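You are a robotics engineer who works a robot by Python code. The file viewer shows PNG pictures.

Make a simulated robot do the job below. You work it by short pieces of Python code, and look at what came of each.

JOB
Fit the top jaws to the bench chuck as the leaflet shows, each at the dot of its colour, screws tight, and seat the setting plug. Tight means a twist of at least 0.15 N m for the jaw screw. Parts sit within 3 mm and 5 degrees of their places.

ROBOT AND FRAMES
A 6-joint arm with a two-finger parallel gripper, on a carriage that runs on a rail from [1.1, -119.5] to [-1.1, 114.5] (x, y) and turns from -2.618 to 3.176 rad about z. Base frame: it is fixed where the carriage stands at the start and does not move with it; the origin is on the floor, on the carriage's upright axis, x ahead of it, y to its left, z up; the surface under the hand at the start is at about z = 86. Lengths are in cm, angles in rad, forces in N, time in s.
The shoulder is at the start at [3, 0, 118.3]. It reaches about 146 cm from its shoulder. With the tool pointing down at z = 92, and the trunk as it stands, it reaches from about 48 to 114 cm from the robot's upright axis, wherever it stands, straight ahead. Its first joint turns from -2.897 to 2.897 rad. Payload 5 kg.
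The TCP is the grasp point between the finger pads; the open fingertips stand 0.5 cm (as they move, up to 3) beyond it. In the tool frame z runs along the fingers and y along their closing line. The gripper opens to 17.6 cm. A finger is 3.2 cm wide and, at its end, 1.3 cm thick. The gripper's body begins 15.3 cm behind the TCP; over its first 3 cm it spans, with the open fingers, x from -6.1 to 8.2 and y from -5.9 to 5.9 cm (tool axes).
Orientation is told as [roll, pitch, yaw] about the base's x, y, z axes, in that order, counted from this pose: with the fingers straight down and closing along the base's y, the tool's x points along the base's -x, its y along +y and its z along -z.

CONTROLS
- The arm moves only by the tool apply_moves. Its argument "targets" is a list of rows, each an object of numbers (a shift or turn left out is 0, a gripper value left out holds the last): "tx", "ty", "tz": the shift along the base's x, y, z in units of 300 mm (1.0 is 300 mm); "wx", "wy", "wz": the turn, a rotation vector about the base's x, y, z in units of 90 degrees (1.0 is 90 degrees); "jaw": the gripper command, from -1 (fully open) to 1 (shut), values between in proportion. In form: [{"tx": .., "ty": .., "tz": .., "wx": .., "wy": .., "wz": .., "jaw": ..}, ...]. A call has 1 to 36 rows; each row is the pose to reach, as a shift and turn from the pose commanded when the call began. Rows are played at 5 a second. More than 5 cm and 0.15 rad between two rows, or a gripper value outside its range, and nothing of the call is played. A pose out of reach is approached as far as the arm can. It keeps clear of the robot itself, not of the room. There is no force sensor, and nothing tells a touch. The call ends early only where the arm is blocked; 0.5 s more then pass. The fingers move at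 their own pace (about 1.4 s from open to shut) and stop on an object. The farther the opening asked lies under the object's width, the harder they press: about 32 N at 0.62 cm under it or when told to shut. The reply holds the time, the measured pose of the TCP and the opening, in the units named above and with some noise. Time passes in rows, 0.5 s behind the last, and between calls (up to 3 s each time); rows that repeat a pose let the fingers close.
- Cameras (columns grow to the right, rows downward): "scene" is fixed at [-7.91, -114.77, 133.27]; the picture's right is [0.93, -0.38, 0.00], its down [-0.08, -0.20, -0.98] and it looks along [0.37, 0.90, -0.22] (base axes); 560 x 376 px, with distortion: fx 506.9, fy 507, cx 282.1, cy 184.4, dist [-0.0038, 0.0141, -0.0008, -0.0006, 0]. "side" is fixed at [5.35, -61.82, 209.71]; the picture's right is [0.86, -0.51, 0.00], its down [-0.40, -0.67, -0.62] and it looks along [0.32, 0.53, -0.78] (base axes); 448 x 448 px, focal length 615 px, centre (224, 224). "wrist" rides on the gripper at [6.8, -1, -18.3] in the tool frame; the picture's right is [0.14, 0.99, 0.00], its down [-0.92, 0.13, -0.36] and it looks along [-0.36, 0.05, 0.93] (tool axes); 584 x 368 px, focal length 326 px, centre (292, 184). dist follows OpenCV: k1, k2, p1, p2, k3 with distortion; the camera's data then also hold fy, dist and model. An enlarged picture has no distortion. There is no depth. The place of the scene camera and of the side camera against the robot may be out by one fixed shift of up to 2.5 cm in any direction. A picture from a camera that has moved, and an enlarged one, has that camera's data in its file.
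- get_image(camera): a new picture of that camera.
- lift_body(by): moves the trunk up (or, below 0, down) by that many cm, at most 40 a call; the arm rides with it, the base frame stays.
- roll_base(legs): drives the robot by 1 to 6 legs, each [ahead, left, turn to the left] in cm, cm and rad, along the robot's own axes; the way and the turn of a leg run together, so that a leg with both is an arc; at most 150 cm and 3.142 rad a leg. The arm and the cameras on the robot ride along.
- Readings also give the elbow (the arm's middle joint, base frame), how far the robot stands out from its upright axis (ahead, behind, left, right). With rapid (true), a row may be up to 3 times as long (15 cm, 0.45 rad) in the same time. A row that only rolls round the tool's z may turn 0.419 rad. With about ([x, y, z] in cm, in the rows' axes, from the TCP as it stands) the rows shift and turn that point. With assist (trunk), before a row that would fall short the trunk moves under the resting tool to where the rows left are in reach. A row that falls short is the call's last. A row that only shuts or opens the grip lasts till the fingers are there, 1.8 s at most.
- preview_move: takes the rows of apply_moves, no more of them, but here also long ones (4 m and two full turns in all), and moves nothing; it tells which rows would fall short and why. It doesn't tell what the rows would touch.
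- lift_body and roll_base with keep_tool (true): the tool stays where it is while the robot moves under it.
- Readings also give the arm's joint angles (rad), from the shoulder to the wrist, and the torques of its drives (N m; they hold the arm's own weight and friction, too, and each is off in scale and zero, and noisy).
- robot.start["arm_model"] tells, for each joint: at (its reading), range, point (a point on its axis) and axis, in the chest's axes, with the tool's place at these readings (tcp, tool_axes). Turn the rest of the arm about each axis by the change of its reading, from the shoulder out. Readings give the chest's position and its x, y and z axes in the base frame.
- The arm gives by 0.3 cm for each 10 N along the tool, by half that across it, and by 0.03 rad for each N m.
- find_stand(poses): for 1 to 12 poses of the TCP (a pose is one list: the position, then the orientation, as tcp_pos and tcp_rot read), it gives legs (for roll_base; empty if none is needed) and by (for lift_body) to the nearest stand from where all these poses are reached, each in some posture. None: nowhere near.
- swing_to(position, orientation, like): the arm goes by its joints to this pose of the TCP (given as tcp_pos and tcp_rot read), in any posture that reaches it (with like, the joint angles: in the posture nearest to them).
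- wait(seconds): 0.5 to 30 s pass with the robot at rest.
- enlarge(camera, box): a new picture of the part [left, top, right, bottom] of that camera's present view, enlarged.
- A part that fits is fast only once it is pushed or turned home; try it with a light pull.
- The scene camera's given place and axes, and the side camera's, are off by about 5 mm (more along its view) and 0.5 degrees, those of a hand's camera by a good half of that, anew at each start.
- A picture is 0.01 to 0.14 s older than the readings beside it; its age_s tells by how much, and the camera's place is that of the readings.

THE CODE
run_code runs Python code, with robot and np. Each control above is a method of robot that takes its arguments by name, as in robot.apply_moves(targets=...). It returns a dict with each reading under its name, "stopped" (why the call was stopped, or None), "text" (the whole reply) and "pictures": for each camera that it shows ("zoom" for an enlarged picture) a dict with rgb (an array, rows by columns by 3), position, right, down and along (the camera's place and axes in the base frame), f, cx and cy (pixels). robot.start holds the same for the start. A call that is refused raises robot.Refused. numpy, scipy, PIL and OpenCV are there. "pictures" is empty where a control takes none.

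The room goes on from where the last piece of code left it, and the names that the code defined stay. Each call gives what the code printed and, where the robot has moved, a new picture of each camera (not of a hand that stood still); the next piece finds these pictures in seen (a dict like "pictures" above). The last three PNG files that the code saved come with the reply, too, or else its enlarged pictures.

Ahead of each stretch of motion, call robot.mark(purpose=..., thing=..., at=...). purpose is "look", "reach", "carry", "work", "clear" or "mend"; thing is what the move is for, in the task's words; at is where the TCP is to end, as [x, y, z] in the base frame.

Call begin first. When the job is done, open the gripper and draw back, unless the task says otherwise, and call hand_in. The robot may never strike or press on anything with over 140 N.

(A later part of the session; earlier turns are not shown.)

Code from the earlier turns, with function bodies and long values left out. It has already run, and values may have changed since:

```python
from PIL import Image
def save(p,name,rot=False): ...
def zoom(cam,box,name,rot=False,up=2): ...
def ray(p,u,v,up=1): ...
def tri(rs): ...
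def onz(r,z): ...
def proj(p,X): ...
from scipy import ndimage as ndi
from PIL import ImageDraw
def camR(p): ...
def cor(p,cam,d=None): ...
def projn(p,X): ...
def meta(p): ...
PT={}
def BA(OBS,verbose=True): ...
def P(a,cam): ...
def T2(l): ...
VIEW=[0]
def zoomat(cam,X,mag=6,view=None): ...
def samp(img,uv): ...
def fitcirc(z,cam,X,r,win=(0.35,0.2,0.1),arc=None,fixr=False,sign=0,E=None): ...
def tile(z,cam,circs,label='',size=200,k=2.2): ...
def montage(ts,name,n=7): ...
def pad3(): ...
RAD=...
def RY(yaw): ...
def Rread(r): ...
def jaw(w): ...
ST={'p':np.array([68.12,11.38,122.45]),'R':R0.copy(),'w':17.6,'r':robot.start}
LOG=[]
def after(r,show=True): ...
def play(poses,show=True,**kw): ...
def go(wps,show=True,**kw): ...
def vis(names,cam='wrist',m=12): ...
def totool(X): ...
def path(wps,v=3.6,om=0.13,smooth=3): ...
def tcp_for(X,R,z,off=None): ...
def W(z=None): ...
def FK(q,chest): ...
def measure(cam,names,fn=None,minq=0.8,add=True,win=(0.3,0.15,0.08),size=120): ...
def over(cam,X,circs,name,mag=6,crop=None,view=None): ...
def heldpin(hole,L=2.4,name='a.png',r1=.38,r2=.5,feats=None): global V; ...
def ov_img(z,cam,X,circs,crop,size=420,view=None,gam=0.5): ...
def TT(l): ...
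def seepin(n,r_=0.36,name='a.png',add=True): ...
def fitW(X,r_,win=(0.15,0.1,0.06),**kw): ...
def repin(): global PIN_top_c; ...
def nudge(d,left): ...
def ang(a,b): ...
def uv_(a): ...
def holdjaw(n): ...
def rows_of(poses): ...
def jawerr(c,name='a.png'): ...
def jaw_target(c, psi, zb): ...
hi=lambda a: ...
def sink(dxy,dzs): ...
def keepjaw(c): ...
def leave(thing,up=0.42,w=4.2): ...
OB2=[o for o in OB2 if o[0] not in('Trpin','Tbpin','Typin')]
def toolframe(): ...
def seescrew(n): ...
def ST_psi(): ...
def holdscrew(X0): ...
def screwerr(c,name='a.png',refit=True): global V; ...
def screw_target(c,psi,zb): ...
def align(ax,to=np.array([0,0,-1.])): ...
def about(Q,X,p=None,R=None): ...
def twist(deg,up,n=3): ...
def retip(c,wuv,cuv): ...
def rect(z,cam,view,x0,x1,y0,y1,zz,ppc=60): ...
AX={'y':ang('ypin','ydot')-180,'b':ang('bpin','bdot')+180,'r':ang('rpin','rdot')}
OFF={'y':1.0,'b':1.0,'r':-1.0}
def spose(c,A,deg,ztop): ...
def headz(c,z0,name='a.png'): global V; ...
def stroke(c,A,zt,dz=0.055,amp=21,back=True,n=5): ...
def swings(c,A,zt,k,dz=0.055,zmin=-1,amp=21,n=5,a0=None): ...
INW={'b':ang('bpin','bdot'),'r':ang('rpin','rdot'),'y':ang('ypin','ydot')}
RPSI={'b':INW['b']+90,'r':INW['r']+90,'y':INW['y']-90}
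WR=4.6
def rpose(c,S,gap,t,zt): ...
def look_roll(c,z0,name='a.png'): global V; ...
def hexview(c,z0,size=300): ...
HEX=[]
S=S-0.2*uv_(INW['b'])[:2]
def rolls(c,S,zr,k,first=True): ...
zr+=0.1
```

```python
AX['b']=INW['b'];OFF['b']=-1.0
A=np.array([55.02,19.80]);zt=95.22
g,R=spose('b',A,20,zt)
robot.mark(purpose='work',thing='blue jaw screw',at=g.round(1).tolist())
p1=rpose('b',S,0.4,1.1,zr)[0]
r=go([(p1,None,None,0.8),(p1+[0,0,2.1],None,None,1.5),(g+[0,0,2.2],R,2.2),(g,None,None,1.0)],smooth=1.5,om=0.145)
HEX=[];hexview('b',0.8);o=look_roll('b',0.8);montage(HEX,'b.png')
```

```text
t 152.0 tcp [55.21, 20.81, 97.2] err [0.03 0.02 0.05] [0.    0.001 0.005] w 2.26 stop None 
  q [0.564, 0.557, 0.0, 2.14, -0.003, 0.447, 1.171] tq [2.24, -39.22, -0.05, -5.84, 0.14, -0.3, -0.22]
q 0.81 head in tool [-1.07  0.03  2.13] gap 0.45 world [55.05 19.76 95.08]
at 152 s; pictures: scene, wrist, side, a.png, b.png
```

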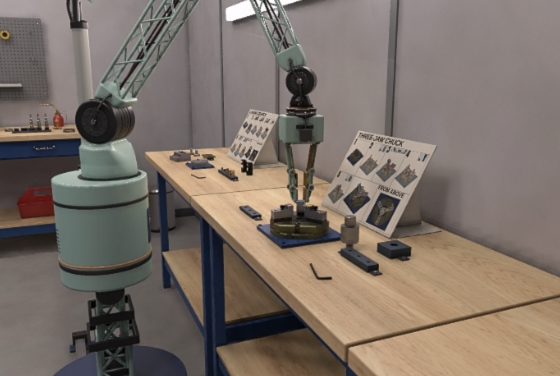

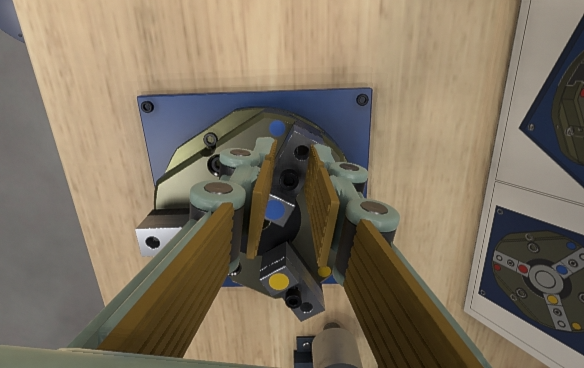

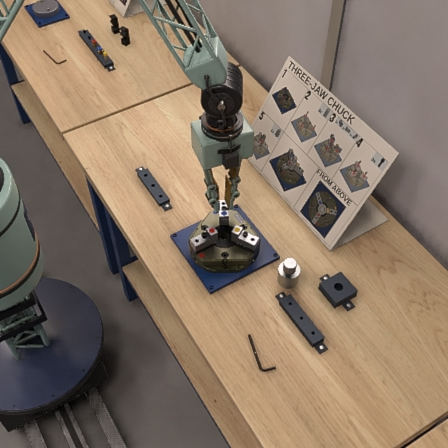

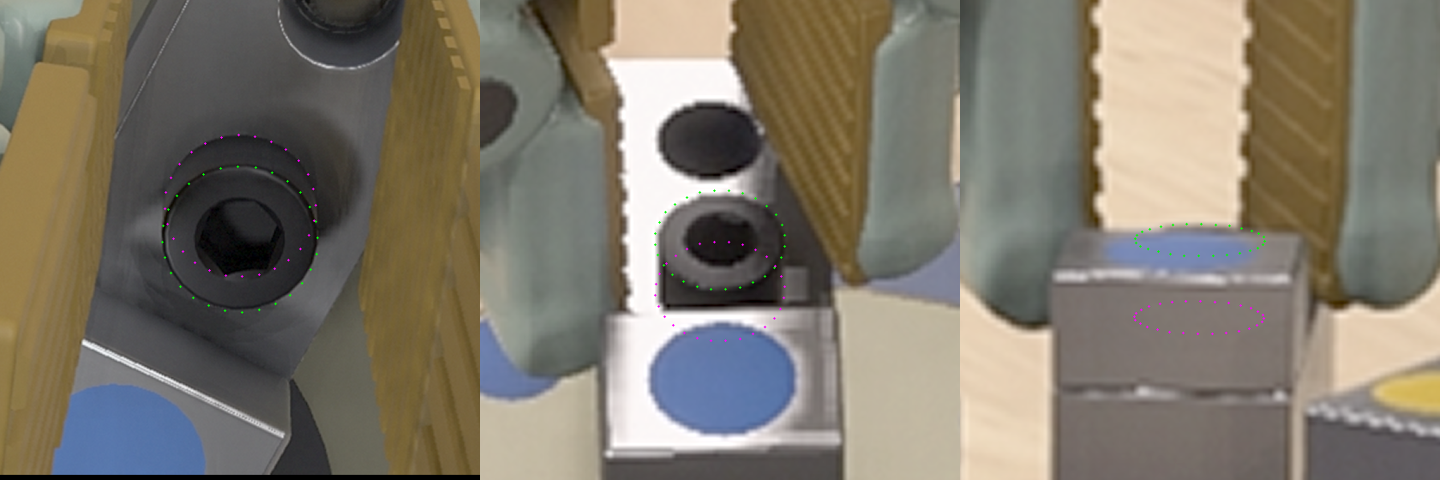

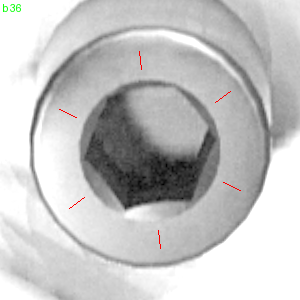

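```python
OFF['b']=-0.88;zt=95.13
ps=[spose('b',A,17,zt)+(2.2,),spose('b',A,17,zt)+(0.0,)]
r=play(ps);hexview('b',0.8)
ps=[spose('b',A,a,zt)+(0.0,) for a in np.linspace(17,-17,7)[1:]]
r=play(ps);hexview('b',0.8);o=look_roll('b',0.8);montage(HEX,'b.png')
def yawerr():
    R=camR(W());return R
print([ (l[0],l[3]['joint torques'][6],l[3]['joint angles'][6]) for l in LOG[-8:]])
print(np.mean([l[3]['joint torques'][6] for l in LOG]),np.std([l[3]['joint torques'][6] for l in LOG]))
```

```text
t 152.6 tcp [55.28, 20.71, 97.28] err [0.07 0.05 0.22] [0.001 0.003 0.003] w 1.29 stop None 
  q [0.565, 0.559, 0.0, 2.138, -0.002, 0.447, 1.222] tq [3.23, -39.31, -0.55, -5.07, 0.16, -0.49, -0.38]
t 154.2 tcp [55.67, 20.42, 97.15] err [0.01 0.01 0.09] [0.004 0.002 0.001] w 1.21 stop None 
  q [0.565, 0.564, 0.0, 2.124, 0.005, 0.457, 1.808] tq [3.28, -37.95, -0.76, -7.52, -0.2, -0.41, -0.4]
q 1.0 head in tool [-0.94 -0.01  1.97] gap -0.05 world [55.07 19.75 95.08]
[(69, -0.3, -0.11), (70, -0.02, -0.136), (71, -0.57, -0.126), (72, -0.31, -0.12), (73, -0.41, -0.129), (74, -0.22, 1.171), (75, -0.38, 1.222), (76, -0.4, 1.808)]
-0.35236842105263155 0.16562376848441956
at 154 s; pictures: scene, wrist, side, a.png, b.png
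```

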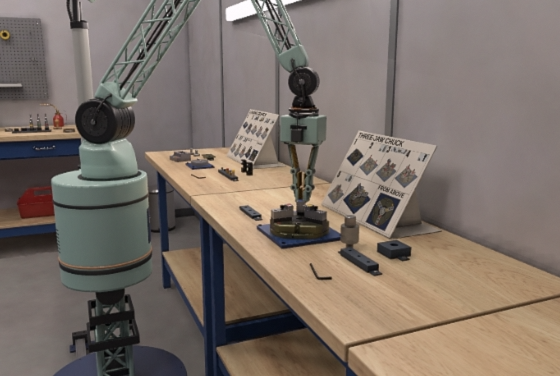

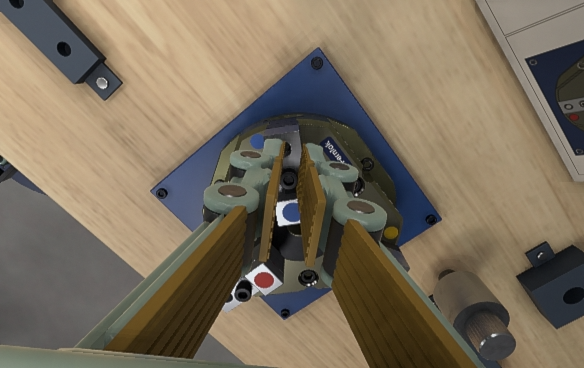

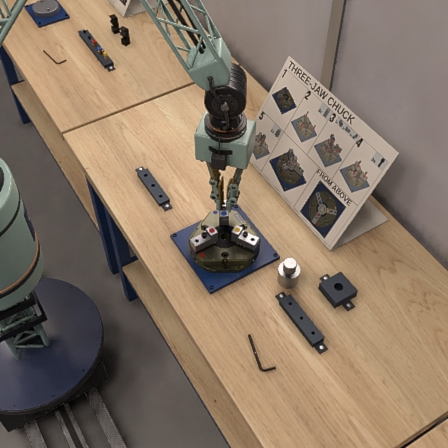

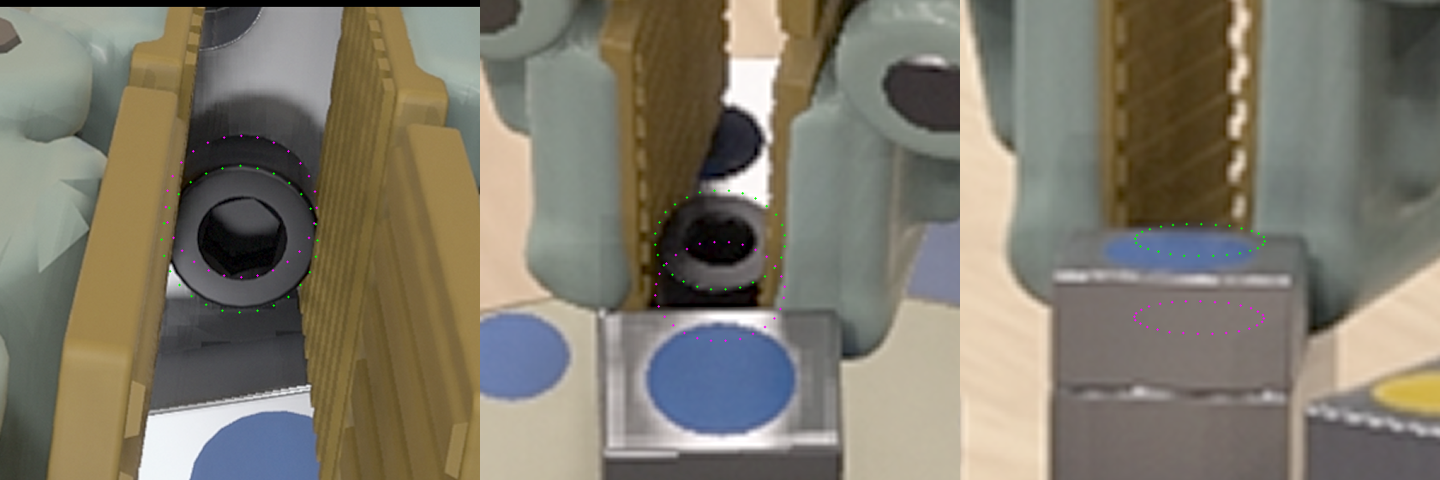

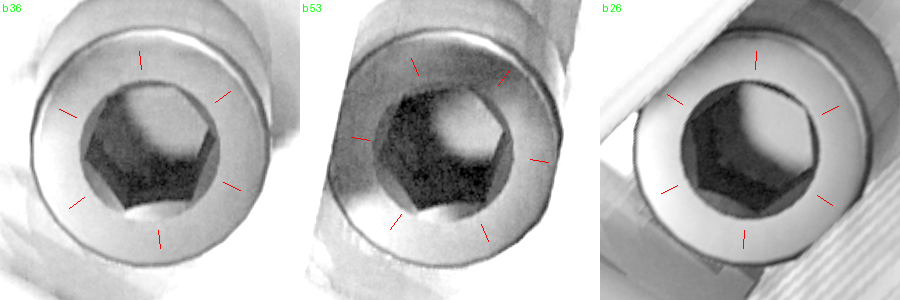

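```python
def hexview(c,z0,size=360):
    o=measure('wrist',vis(RAD));BA(OB2[:NB]+[x for x in OB2[NB:] if x[2]==VIEW[0] or x[1]!='wrist'],False)
    X=np.array([*PT[c+'scr'][:2],PT[c+'scr'][2]+2.2+z0]);Y,rw,qw=fitW(X,0.375,(0.15,0.08,0.05),sign=1)
    z=zoomat('wrist',X);p=W(z);s=np.linspace(-.55,.55,size);gx,gy=np.meshgrid(s,-s)
    im=samp(np.asarray(z['rgb'],float),projn(p,np.stack([Y[0]+gx,Y[1]+gy,0*gx+Y[2]],-1).reshape(-1,3)).reshape(size,size,2))
    g=im.mean(2);g=np.clip(g/np.percentile(g[np.hypot(gx,gy)<.55],98),0,1)**.5;gs=ndi.gaussian_filter(g,3)
    def S_(P): return ndi.map_coordinates(gs,[(0.55-P[...,1])*(size-1)/1.1,(0.55+P[...,0])*(size-1)/1.1],order=1)
    v=(Y-p['position']);v=v[:2]/-v[2];best=(-1,)
    for a in range(60):
        N=np.array([uv_(a+30+60*k)[:2] for k in range(6)]);Tn=N[:,::-1]*[-1,1];tt=np.linspace(-.13,.13,14)
        for dep in(0.0,0.04,0.08,0.12):
            for h in(.30,.31,.32):
                P=-v*dep+N[:,None]*h+Tn[:,None]*tt[None,:,None]
                ok=np.linalg.norm(P,axis=2)<.345
                e=(S_(P+N[:,None]*.012)-S_(P-N[:,None]*.012))*ok
                sc=np.sqrt(np.abs(e.mean(1))).sum()
                if sc>best[0]: best=(sc,a,dep,h)
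    a=best[1];I=Image.fromarray((g*255).astype(np.uint8)).convert('RGB');d=ImageDraw.Draw(I)
    for k in range(6):
        u=uv_(a+60*k);d.line([size/2+u[0]*size*.35,size/2-u[1]*size*.35,size/2+u[0]*size*.45,size/2-u[1]*size*.45],fill=(255,0,0))
    d.text((2,2),f'{c} {a}',fill=(255,0,255));HEX.append(I);print('hex',a,best[2:]);return a
NB=max(i for i,x in enumerate(OB2) if x[2]<=58)+1
HEX=[];hexview('b',0.8)
def pinch(c,A,zt,amp=17,a0=None,n=5):
    a0=-amp if a0 is None else a0;ps=[]
    if a0<amp-1:
        ps=[spose(c,A,a0,zt)+(2.0,)]+[spose(c,A,a,zt)+(2.0,) for a in np.linspace(a0,amp,5)[1:]]
    ps+=[spose(c,A,amp,zt)+(0.0,)]+[spose(c,A,a,zt)+(0.0,) for a in np.linspace(amp,-amp,n+1)[1:]]
    return play(ps)
r=pinch('b',A,zt);hexview('b',0.8);montage(HEX,'b.png')
```

```text
hex 37 (0.04, 0.31)
t 157.2 tcp [55.85, 20.5, 97.0] err [ 0.19  0.09 -0.06] [0.003 0.001 0.001] w 1.27 stop None 
  q [0.565, 0.564, 0.0, 2.128, 0.002, 0.452, 1.813] tq [3.33, -43.74, -0.23, -7.8, -0.26, 0.38, -0.7]
hex 6 (0.04, 0.31)
at 157 s; pictures: scene, wrist, side, b.png
```

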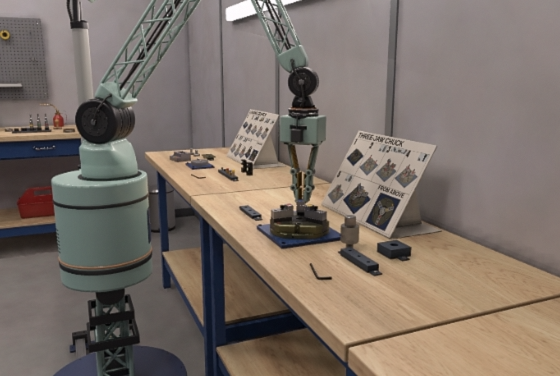

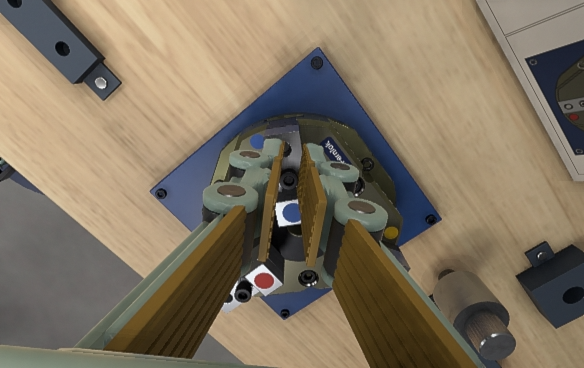

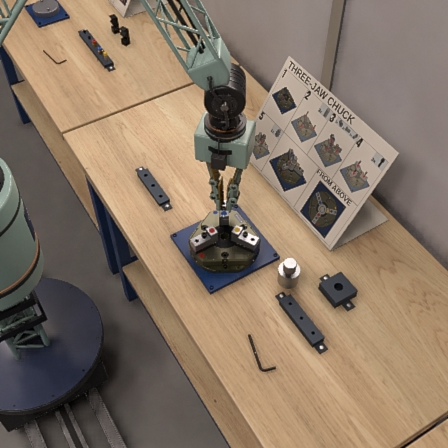

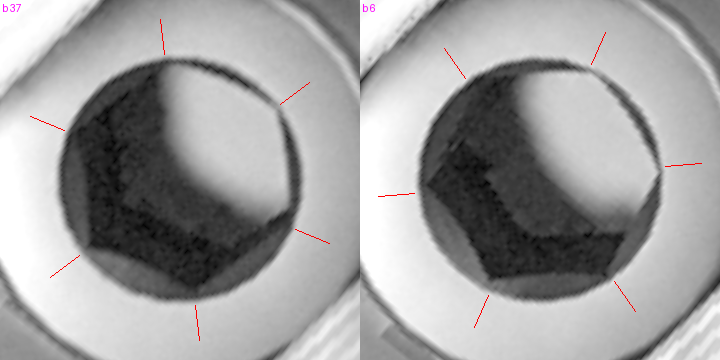

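```python
def tighten(c,A,zt,a,kmax=4,a0=None,amp=17):
    for k in range(kmax):
        r=pinch(c,A,zt,amp=amp,a0=a0);a0=None;b=hexview(c,0.8);turn=(a-b+10)%60-10;a=b;print('   turned',turn)
        if turn<20: break
    return a
a=tighten('b',A,zt,6);montage(HEX[1:],'b.png',5)
o=look_roll('b',0.8)
```

```text
t 160.5 tcp [55.83, 20.48, 96.99] err [ 0.17  0.07 -0.07] [0.    0.001 0.003] w 1.27 stop None 
  q [0.565, 0.565, 0.0, 2.126, -0.002, 0.454, 1.813] tq [2.1, -39.02, -1.01, -7.79, 0.07, -0.84, -0.36]
hex 52 (0.08, 0.3)
   turned 14
q 1.0 head in tool [-0.91  0.    1.88] gap -0.02 world [55.07 19.75 95.09]
at 160 s; pictures: scene, wrist, side, b.png, a.png
```

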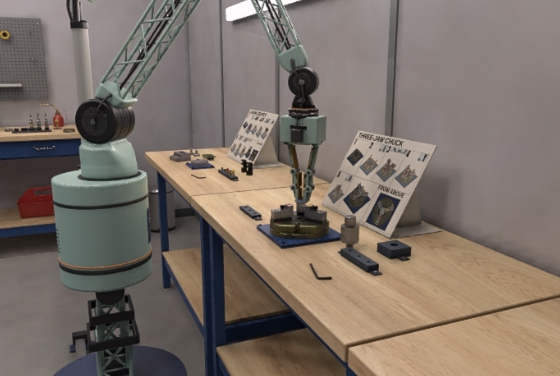

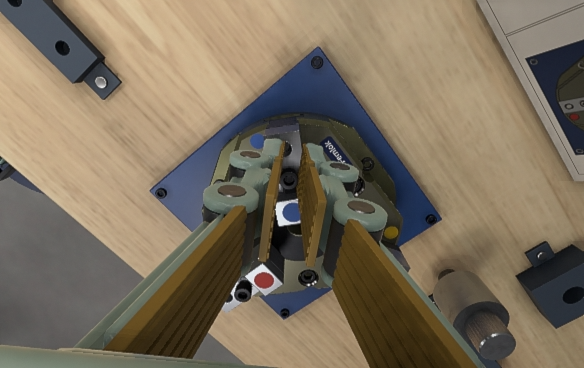

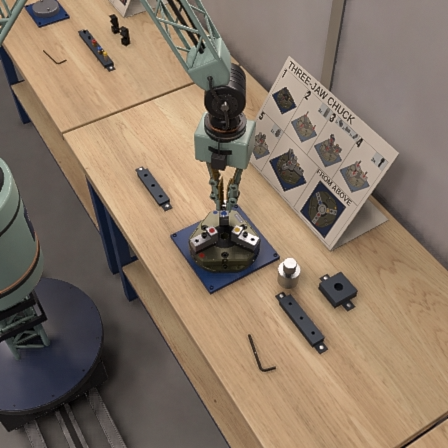

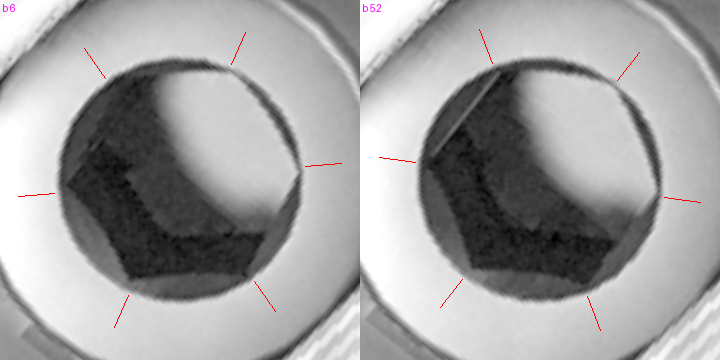

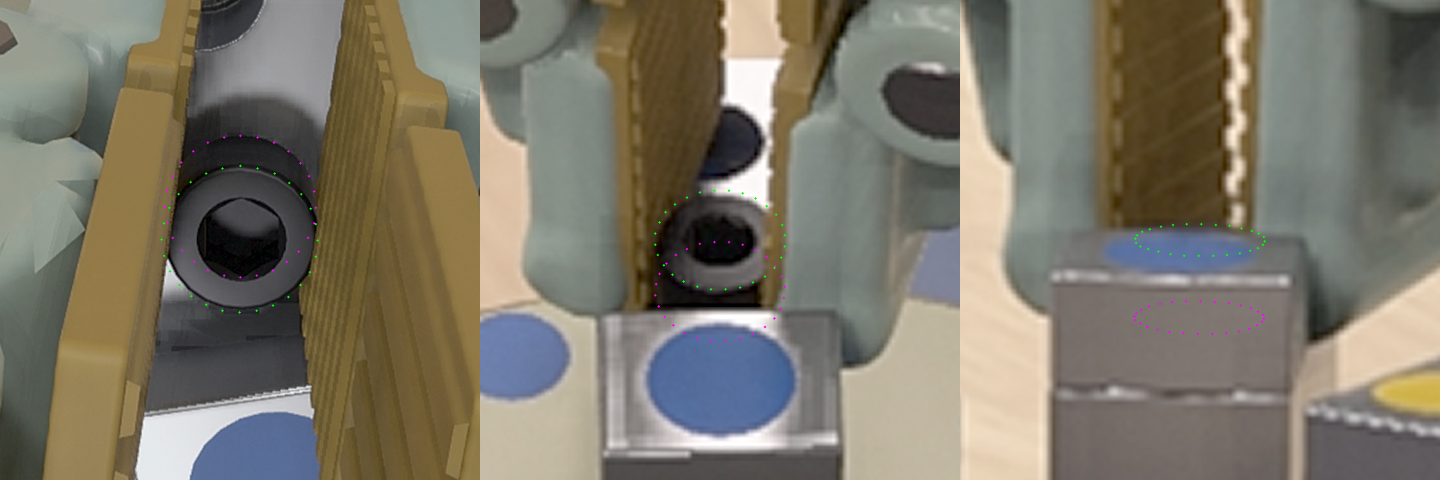

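```python
def Jac(q):
    ch=np.array([-0.53,54.12,118.3]);p0,R0_=FK(q,ch);p0=p0+R0_@np.array([0,0,2.2]);J=[]
    for i in(0,1,3,4,5):
        q2=np.array(q,float);q2[i]+=1e-4;p,R=FK(q2,ch);J.append((p+R@np.array([0,0,2.2])-p0)/1e-4/100)
    return np.array(J)
tq0=np.mean([l[3]['joint torques'] for l in LOG[-5:]],0);print(tq0.round(2))
def force(r):
    J=Jac(r['joint angles']);d=(np.array(r['joint torques'])-tq0)[[0,1,3,4,5]];w=np.array([1,1,1,3,3.])
    return np.linalg.lstsq(J*w[:,None],d*w,rcond=None)[0]
p0=ST['p'].copy()
r=play([(p0+[0,0,.45],ST['R'],0.0),(p0+[0,0,.85],ST['R'],0.0)]);print('force',force(r).round(1));o=look_roll('b',0.8)
```

```text
[  2.84 -39.85  -0.52  -6.8   -0.02  -0.33  -0.41]
t 161.0 tcp [55.82, 20.47, 97.0] err [ 0.16  0.06 -0.91] [ 0.006 -0.004  0.003] w 1.27 stop None 
  q [0.569, 0.562, 0.0, 2.129, 0.016, 0.449, 1.796] tq [2.07, -52.37, -1.21, -12.91, 0.24, 0.21, -0.19]
force [ 0.2  1.5 21. ]
q 1.0 head in tool [-0.9   0.    1.89] gap -0.02 world [55.08 19.76 95.11]
at 161 s; pictures: scene, wrist, side, a.png
```

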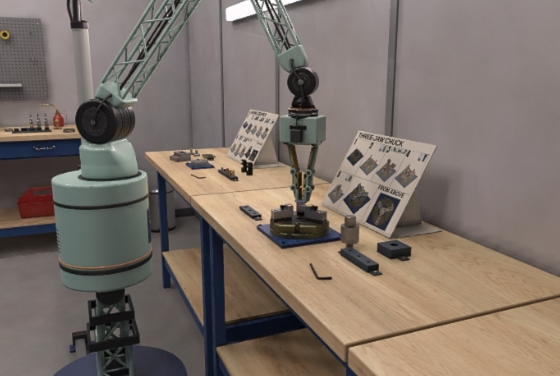

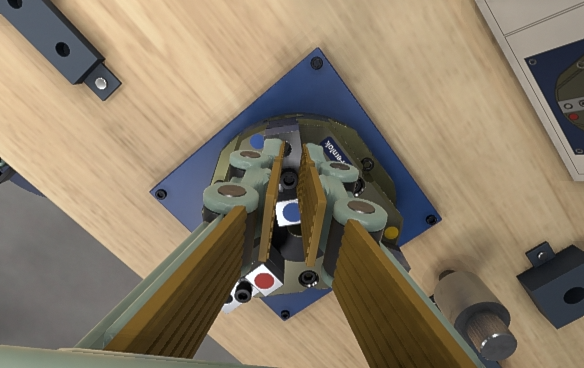

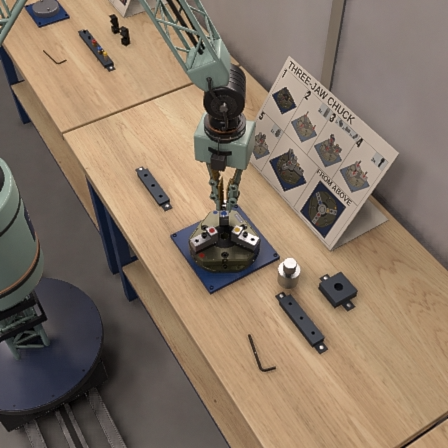

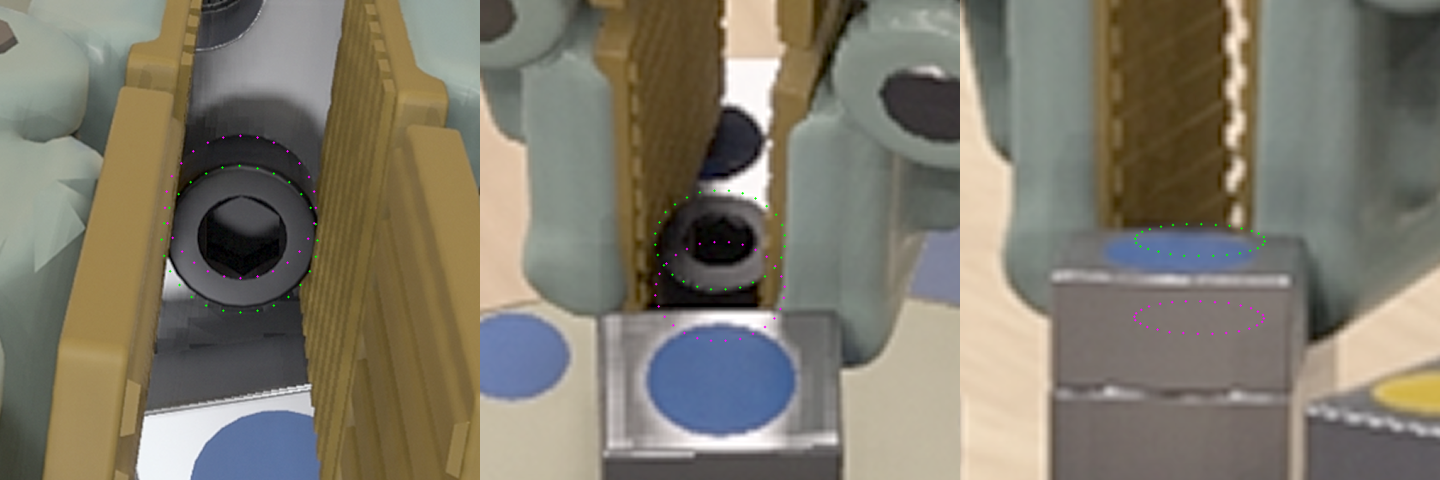

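```python
r=play([(p0+[0,0,1.2],ST['R'],0.0),(p0+[0,0,1.5],ST['R'],0.0)]);print('force',force(r).round(1));o=look_roll('b',0.8)
```

```text
t 161.6 tcp [55.66, 20.42, 97.18] err [ 0.    0.01 -1.38] [ 0.011 -0.003  0.003] w 1.27 stop None 
  q [0.571, 0.562, 0.0, 2.128, 0.024, 0.456, 1.785] tq [3.84, -62.94, 0.37, -14.4, 0.08, 0.05, -0.41]
force [-1.5 -0.1 36.9]
q 1.0 head in tool [-0.9  -0.    1.96] gap -0.02 world [55.07 19.76 95.12]
at 162 s; pictures: scene, wrist, side, a.png
```

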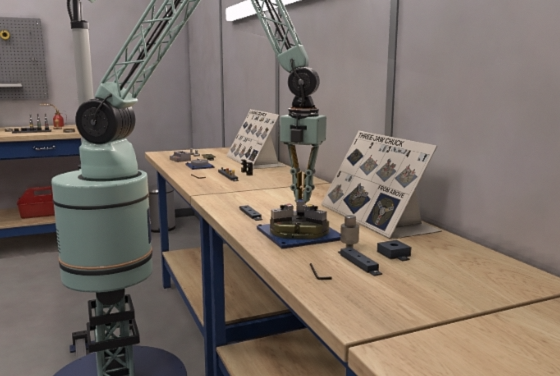

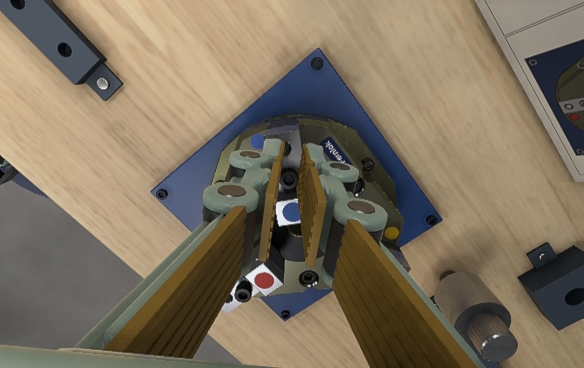

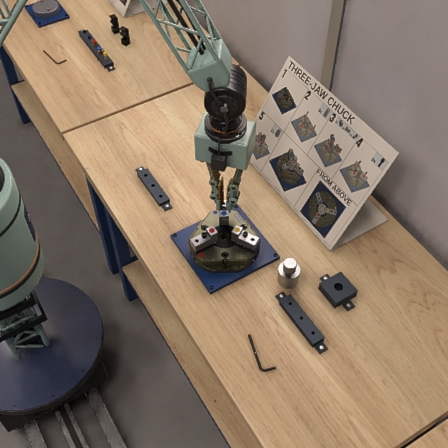

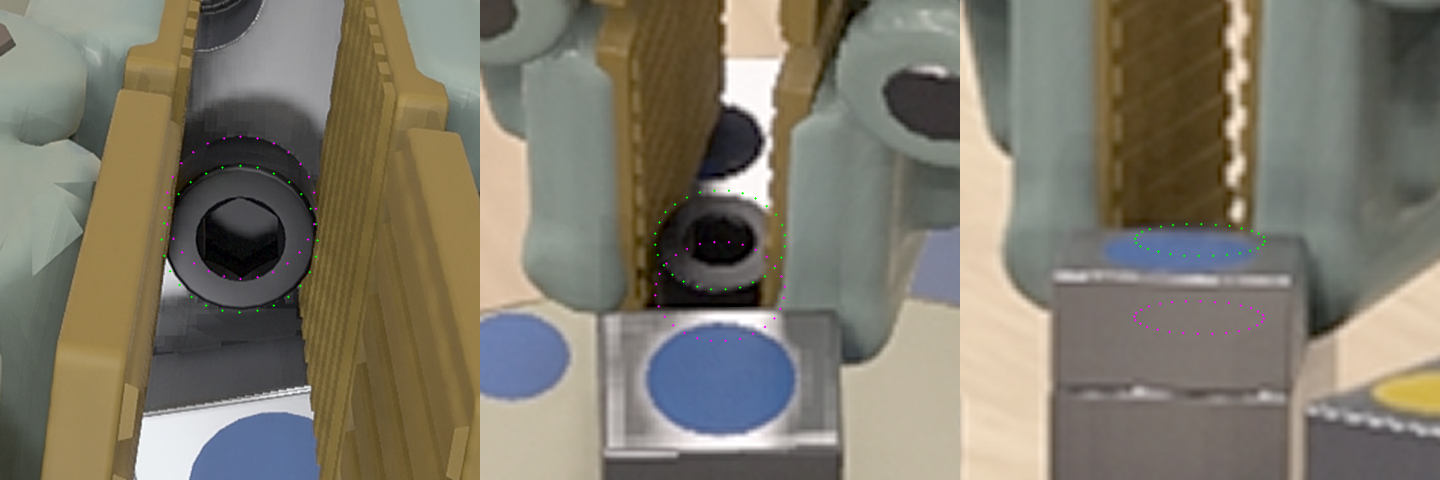

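```python
r=play([(p0+[0,0,.6],ST['R'],0.0),(p0+[0,0,.08],ST['R'],0.0)],show=False)
HEX=HEX[-1:]
a=tighten('b',A,zt,52,kmax=1);montage(HEX,'b.png',5)
```

```text
t 165.5 tcp [55.76, 20.48, 97.62] err [0.1  0.07 0.56] [-0.001  0.004  0.007] w 0.0 stop None 
  q [0.564, 0.557, 0.0, 2.122, -0.005, 0.463, 1.819] tq [2.73, -30.86, -0.71, -7.06, 0.56, -0.78, -0.75]
hex 49 (0.0, 0.31)
   turned 3
at 166 s; pictures: scene, wrist, side, b.png
```

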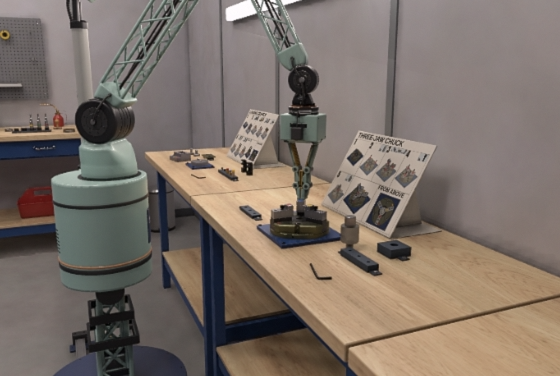

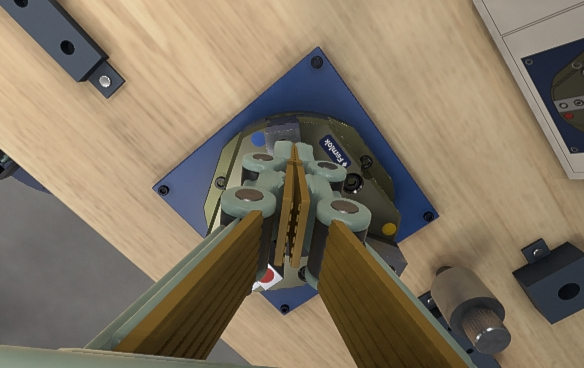

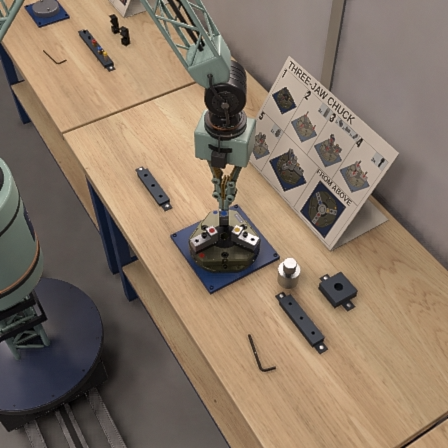

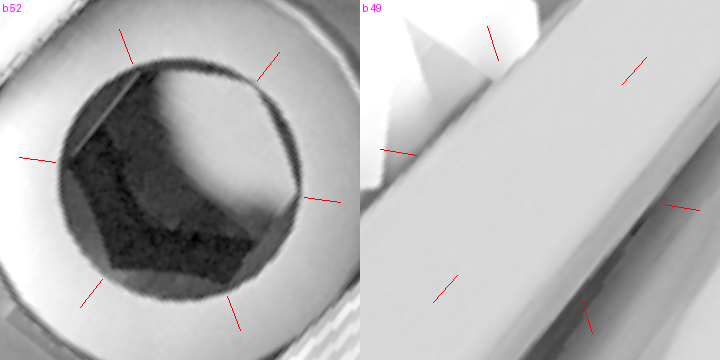

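```python
robot.mark(purpose='clear',thing='blue jaw screw',at=(ST['p']+[0,0,1.2]).round(1).tolist())
p0=ST['p'].copy()
r=play([(p0+[0,0,.7],ST['R'],0.0),(p0+[0,0,1.3],ST['R'],WR),(p0+[0,0,1.9],ST['R'],WR)])
HEX=HEX[:1];hexview('b',0.8);montage(HEX,'b.png',5);o=look_roll('b',0.8)
```

```text
t 166.5 tcp [55.79, 20.49, 99.11] err [0.13 0.08 0.15] [-0.003  0.     0.002] w 4.58 stop None 
  q [0.565, 0.536, 0.0, 2.121, -0.002, 0.483, 1.813] tq [2.01, -37.92, 1.97, -7.68, 0.0, 0.04, -0.36]
hex 52 (0.08, 0.3)
q 0.93 head in tool [-0.91  0.03  3.88] gap 1.61 world [55.08 19.73 95.1 ]
at 166 s; pictures: scene, wrist, side, b.png, a.png
```

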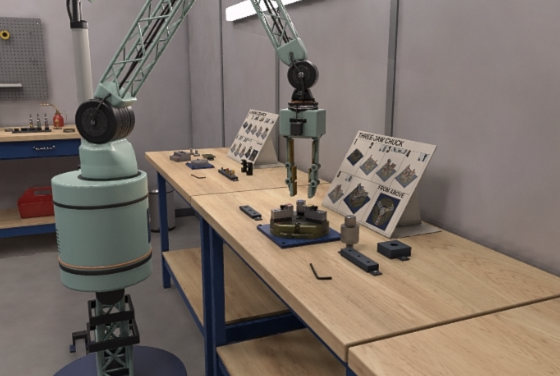

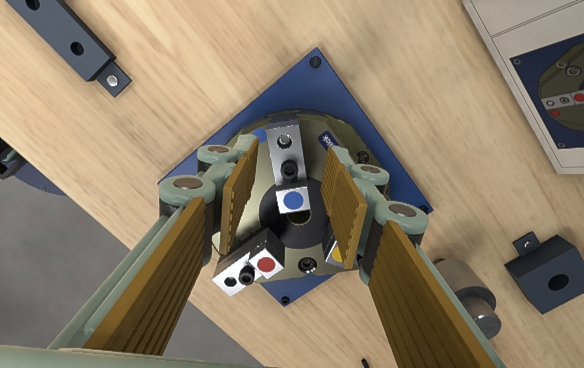

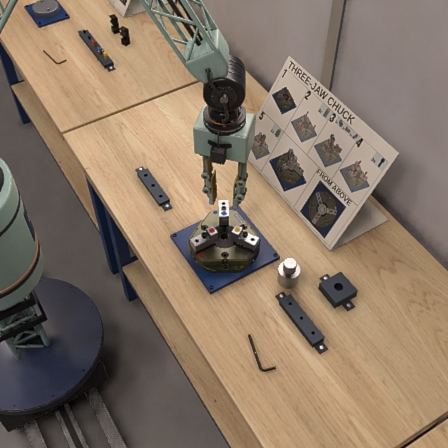

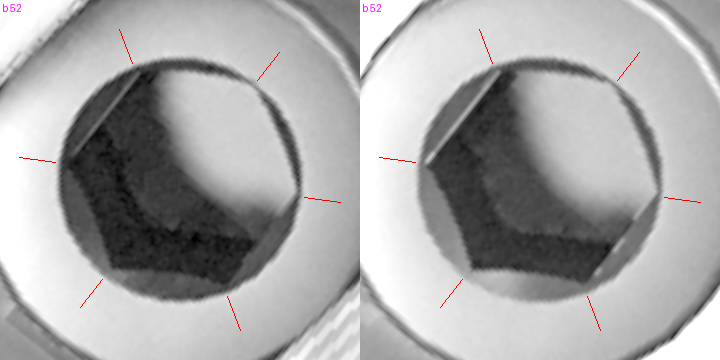

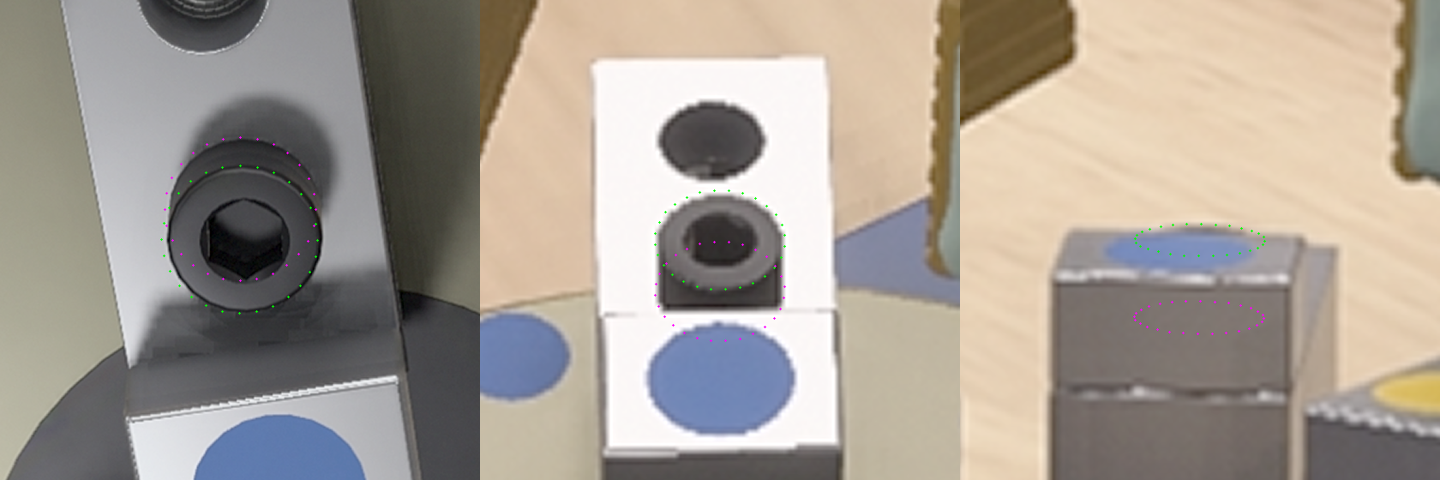

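```python
RPSI['y']=INW['y']-270;RPSI['r']=INW['r']-90;print(RPSI)
c='y';S=PT['yscr'][:2]+[-0.03,0.03];zr=97.3
g,R,_=rpose(c,S,0.4,-1.25,zr)
robot.mark(purpose='work',thing='yellow jaw screw',at=g.round(1).tolist())
r=go([(ST['p']+[0,-1,0.8],None,None),(g+[0,0,2.5],R,WR),(g+[0,0,0.05],None,None,1.0)],smooth=1.5)
HEX=[];hexview(c,1.26);o=look_roll(c,1.26)
```

```text
{'b': -29.443370162720356, 'r': -89.44464604461903, 'y': -149.4389711699689}
t 168.2 tcp [55.55, 11.72, 97.39] err [-0.01 -0.09  0.04] [-0.001  0.     0.   ] w 4.58 stop None 
  q [0.675, 0.604, 0.0, 2.016, 0.0, 0.522, 1.932] tq [3.18, -44.73, 0.0, -6.24, 0.22, 0.11, -0.22]
hex 23 (0.04, 0.31)
q 0.97 head in tool [-1.19  1.21  1.7 ] gap 0.43 world [55.15 10.04 95.56]
at 168 s; pictures: scene, wrist, side, a.png
```

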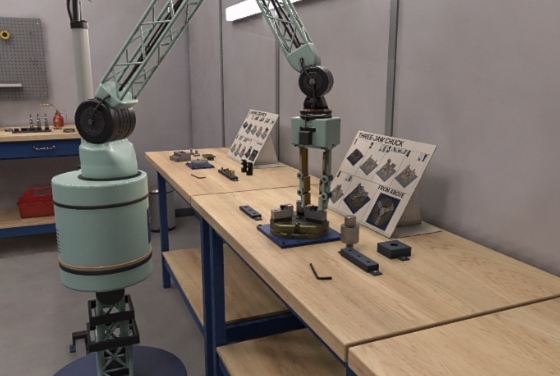

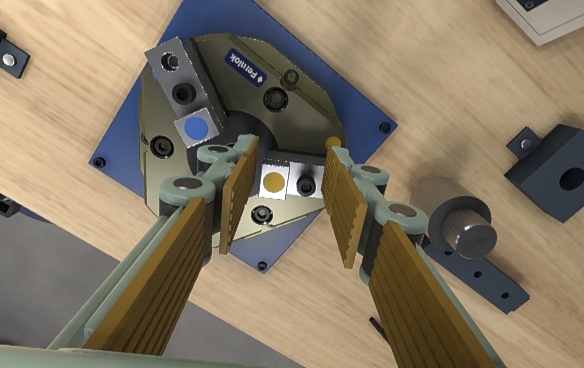

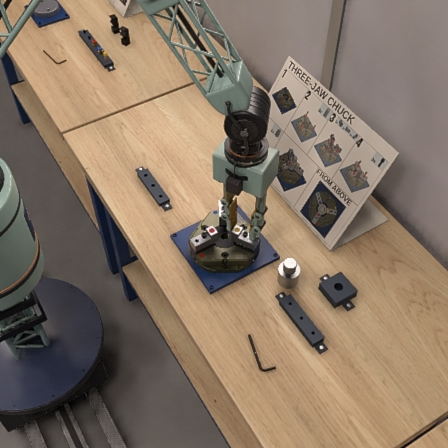

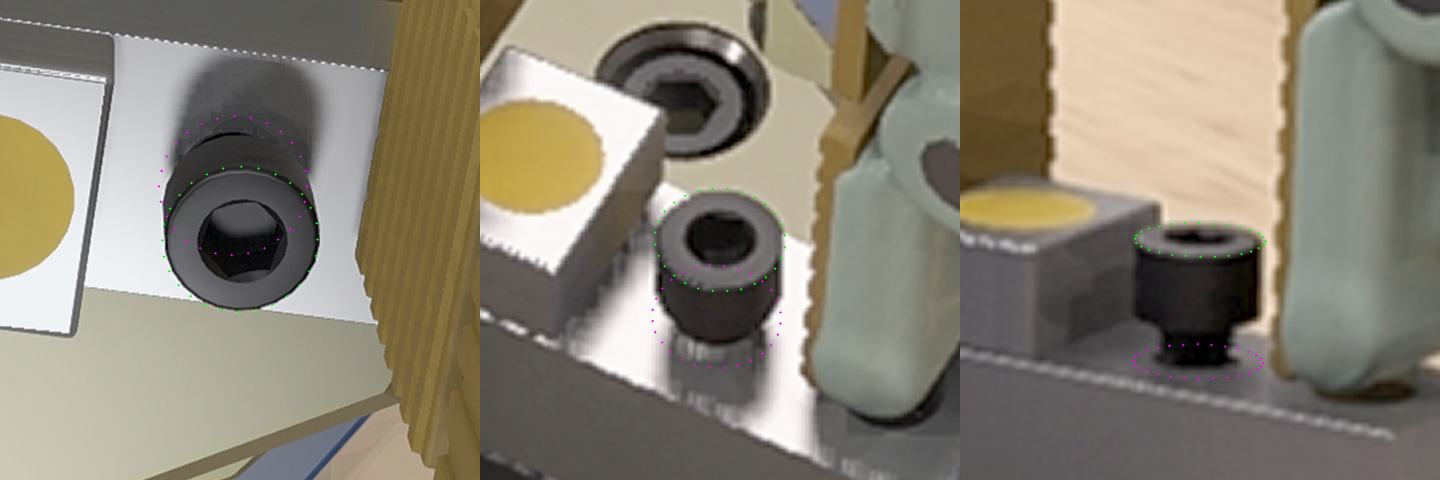

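```python
zr=97.38;S=S+0.03*uv_(INW[c])[:2]
tq0=np.array(ST['r']['joint torques'])
r=play(rolls(c,S,zr,1,first=False));print('force',force(r).round(1))
hexview(c,1.19);o=look_roll(c,1.19)
```

```text
t 169.8 tcp [53.17, 11.1, 97.3] err [ 0.6  -0.46 -0.08] [-0.01  -0.009 -0.004] w 4.89 stop None 
  q [0.703, 0.586, 0.0, 2.061, 0.0, 0.48, 1.908] tq [0.18, -38.87, 0.62, 3.71, 0.6, 6.57, -0.7]
force [-10.2  13.6  -1.4]
hex 47 (0.08, 0.31)
q 0.93 head in tool [1.16 1.83 1.73] gap -0.03 world [55.16 10.06 95.45]
at 170 s; pictures: scene, wrist, side, a.png
```

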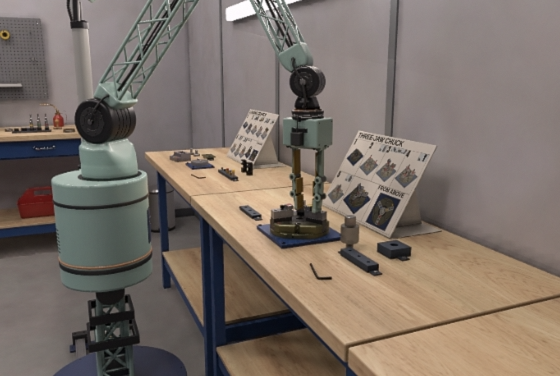

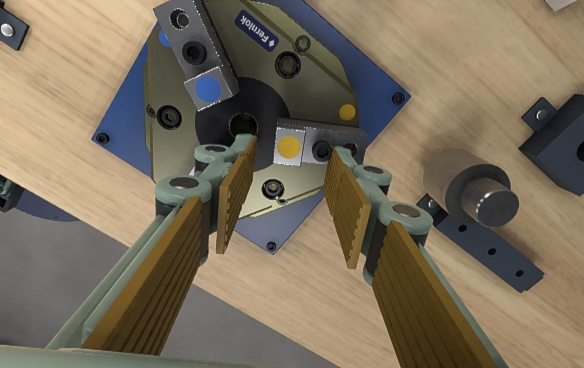

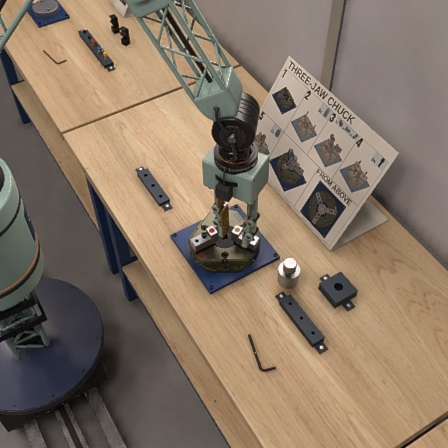

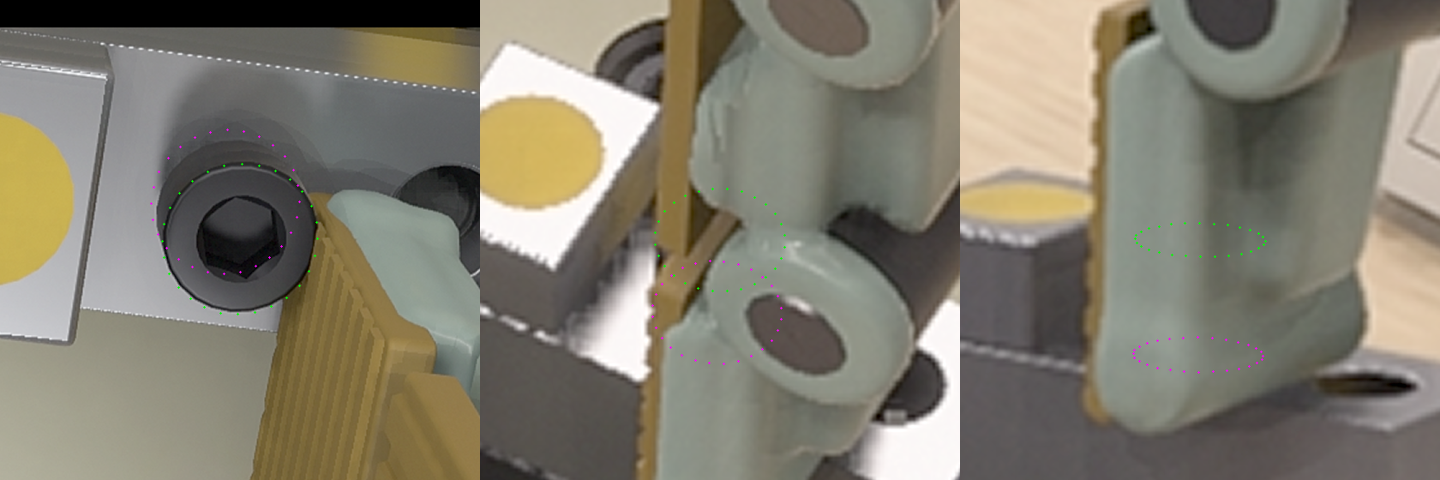

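```python
r=play(rolls(c,S,zr,3));print('force',force(r).round(1));hexview(c,0.97)
r=play(rolls(c,S,zr,2));print('force',force(r).round(1));hexview(c,0.83);o=look_roll(c,0.83);montage(HEX,'b.png')
```

```text
t 176.8 tcp [53.07, 11.14, 97.35] err [ 0.5  -0.42 -0.03] [-0.012 -0.014 -0.006] w 4.84 stop None 
  q [0.703, 0.583, 0.0, 2.066, -0.003, 0.473, 1.913] tq [0.99, -40.64, -1.12, 1.51, 0.57, 6.8, -0.82]
force [-10.7  12.9   2. ]
hex 38 (0.08, 0.31)
t 181.5 tcp [53.2, 11.15, 97.38] err [ 0.63 -0.41  0.  ] [-0.011 -0.013 -0.003] w 4.84 stop None 
  q [0.705, 0.585, 0.0, 2.065, 0.003, 0.473, 1.904] tq [2.51, -41.27, 0.58, 3.5, 0.32, 6.31, -0.36]
force [-11.9  11.2   1.7]
hex 38 (0.08, 0.31)
q 0.89 head in tool [1.24 1.87 2.06] gap -0.1 world [55.18 10.05 95.09]
at 182 s; pictures: scene, wrist, side, a.png, b.png
```

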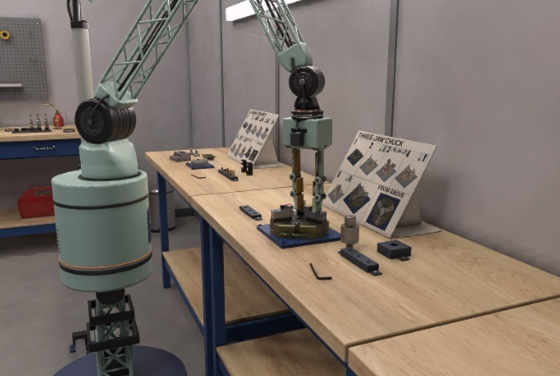

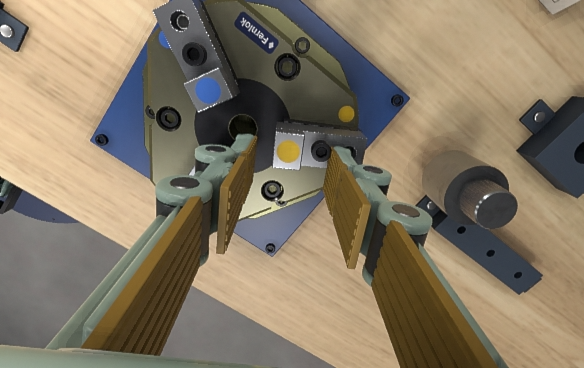

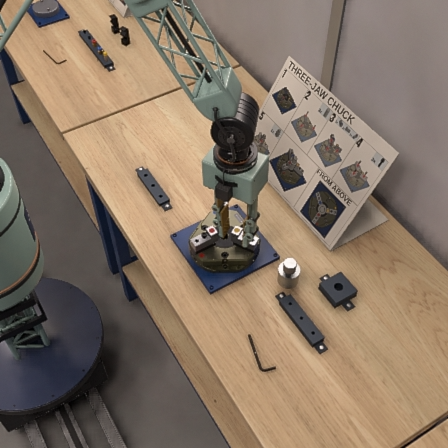

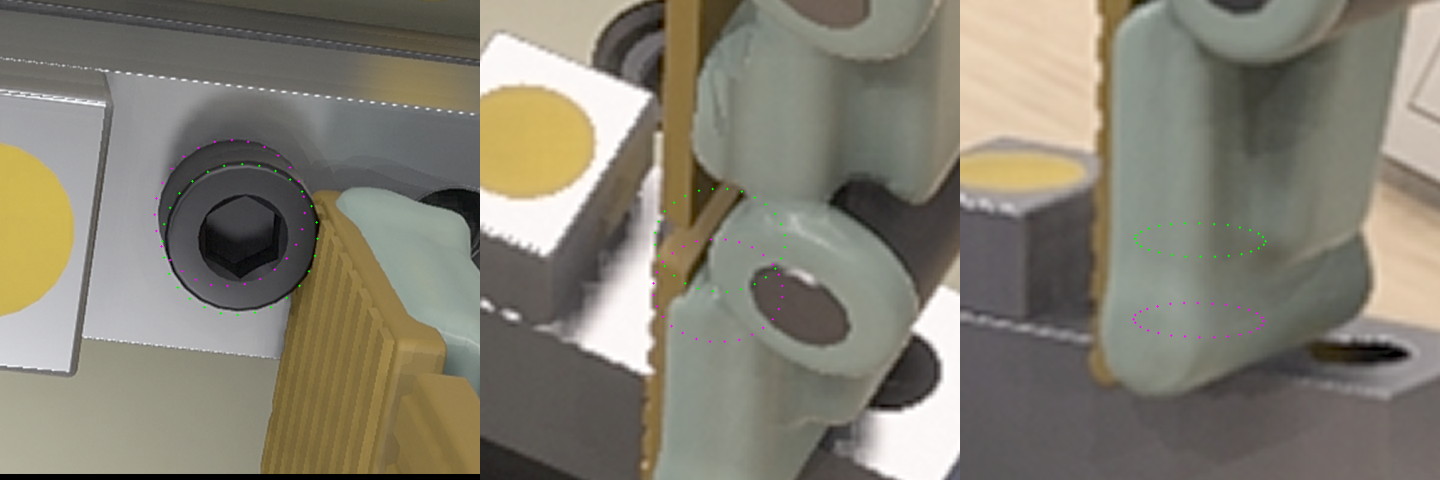

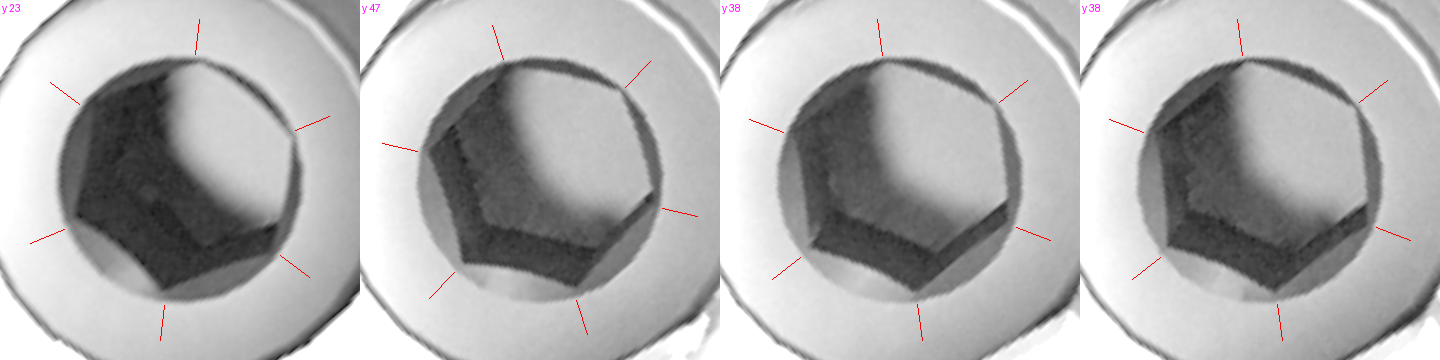

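```python
r=play(rolls(c,S,zr,1));f=force(r);print('force',f.round(1),'tangential',(f@uv_(INW[c]+90)).round(1));a=hexview(c,0.8);o=look_roll(c,0.8)
```

```text
t 184.1 tcp [53.08, 11.19, 97.45] err [ 0.51 -0.37  0.07] [-0.012 -0.014 -0.002] w 4.84 stop None 
  q [0.705, 0.581, 0.0, 2.065, 0.003, 0.475, 1.904] tq [1.85, -36.76, -0.91, 2.02, -0.13, 5.65, -0.42]
force [-10.    9.2  -5.4] tangential 3.9
hex 32 (0.08, 0.31)
q 0.83 head in tool [1.15 1.92 2.33] gap -0.15 world [55.18 10.03 95.09]
at 184 s; pictures: scene, wrist, side, a.png
```

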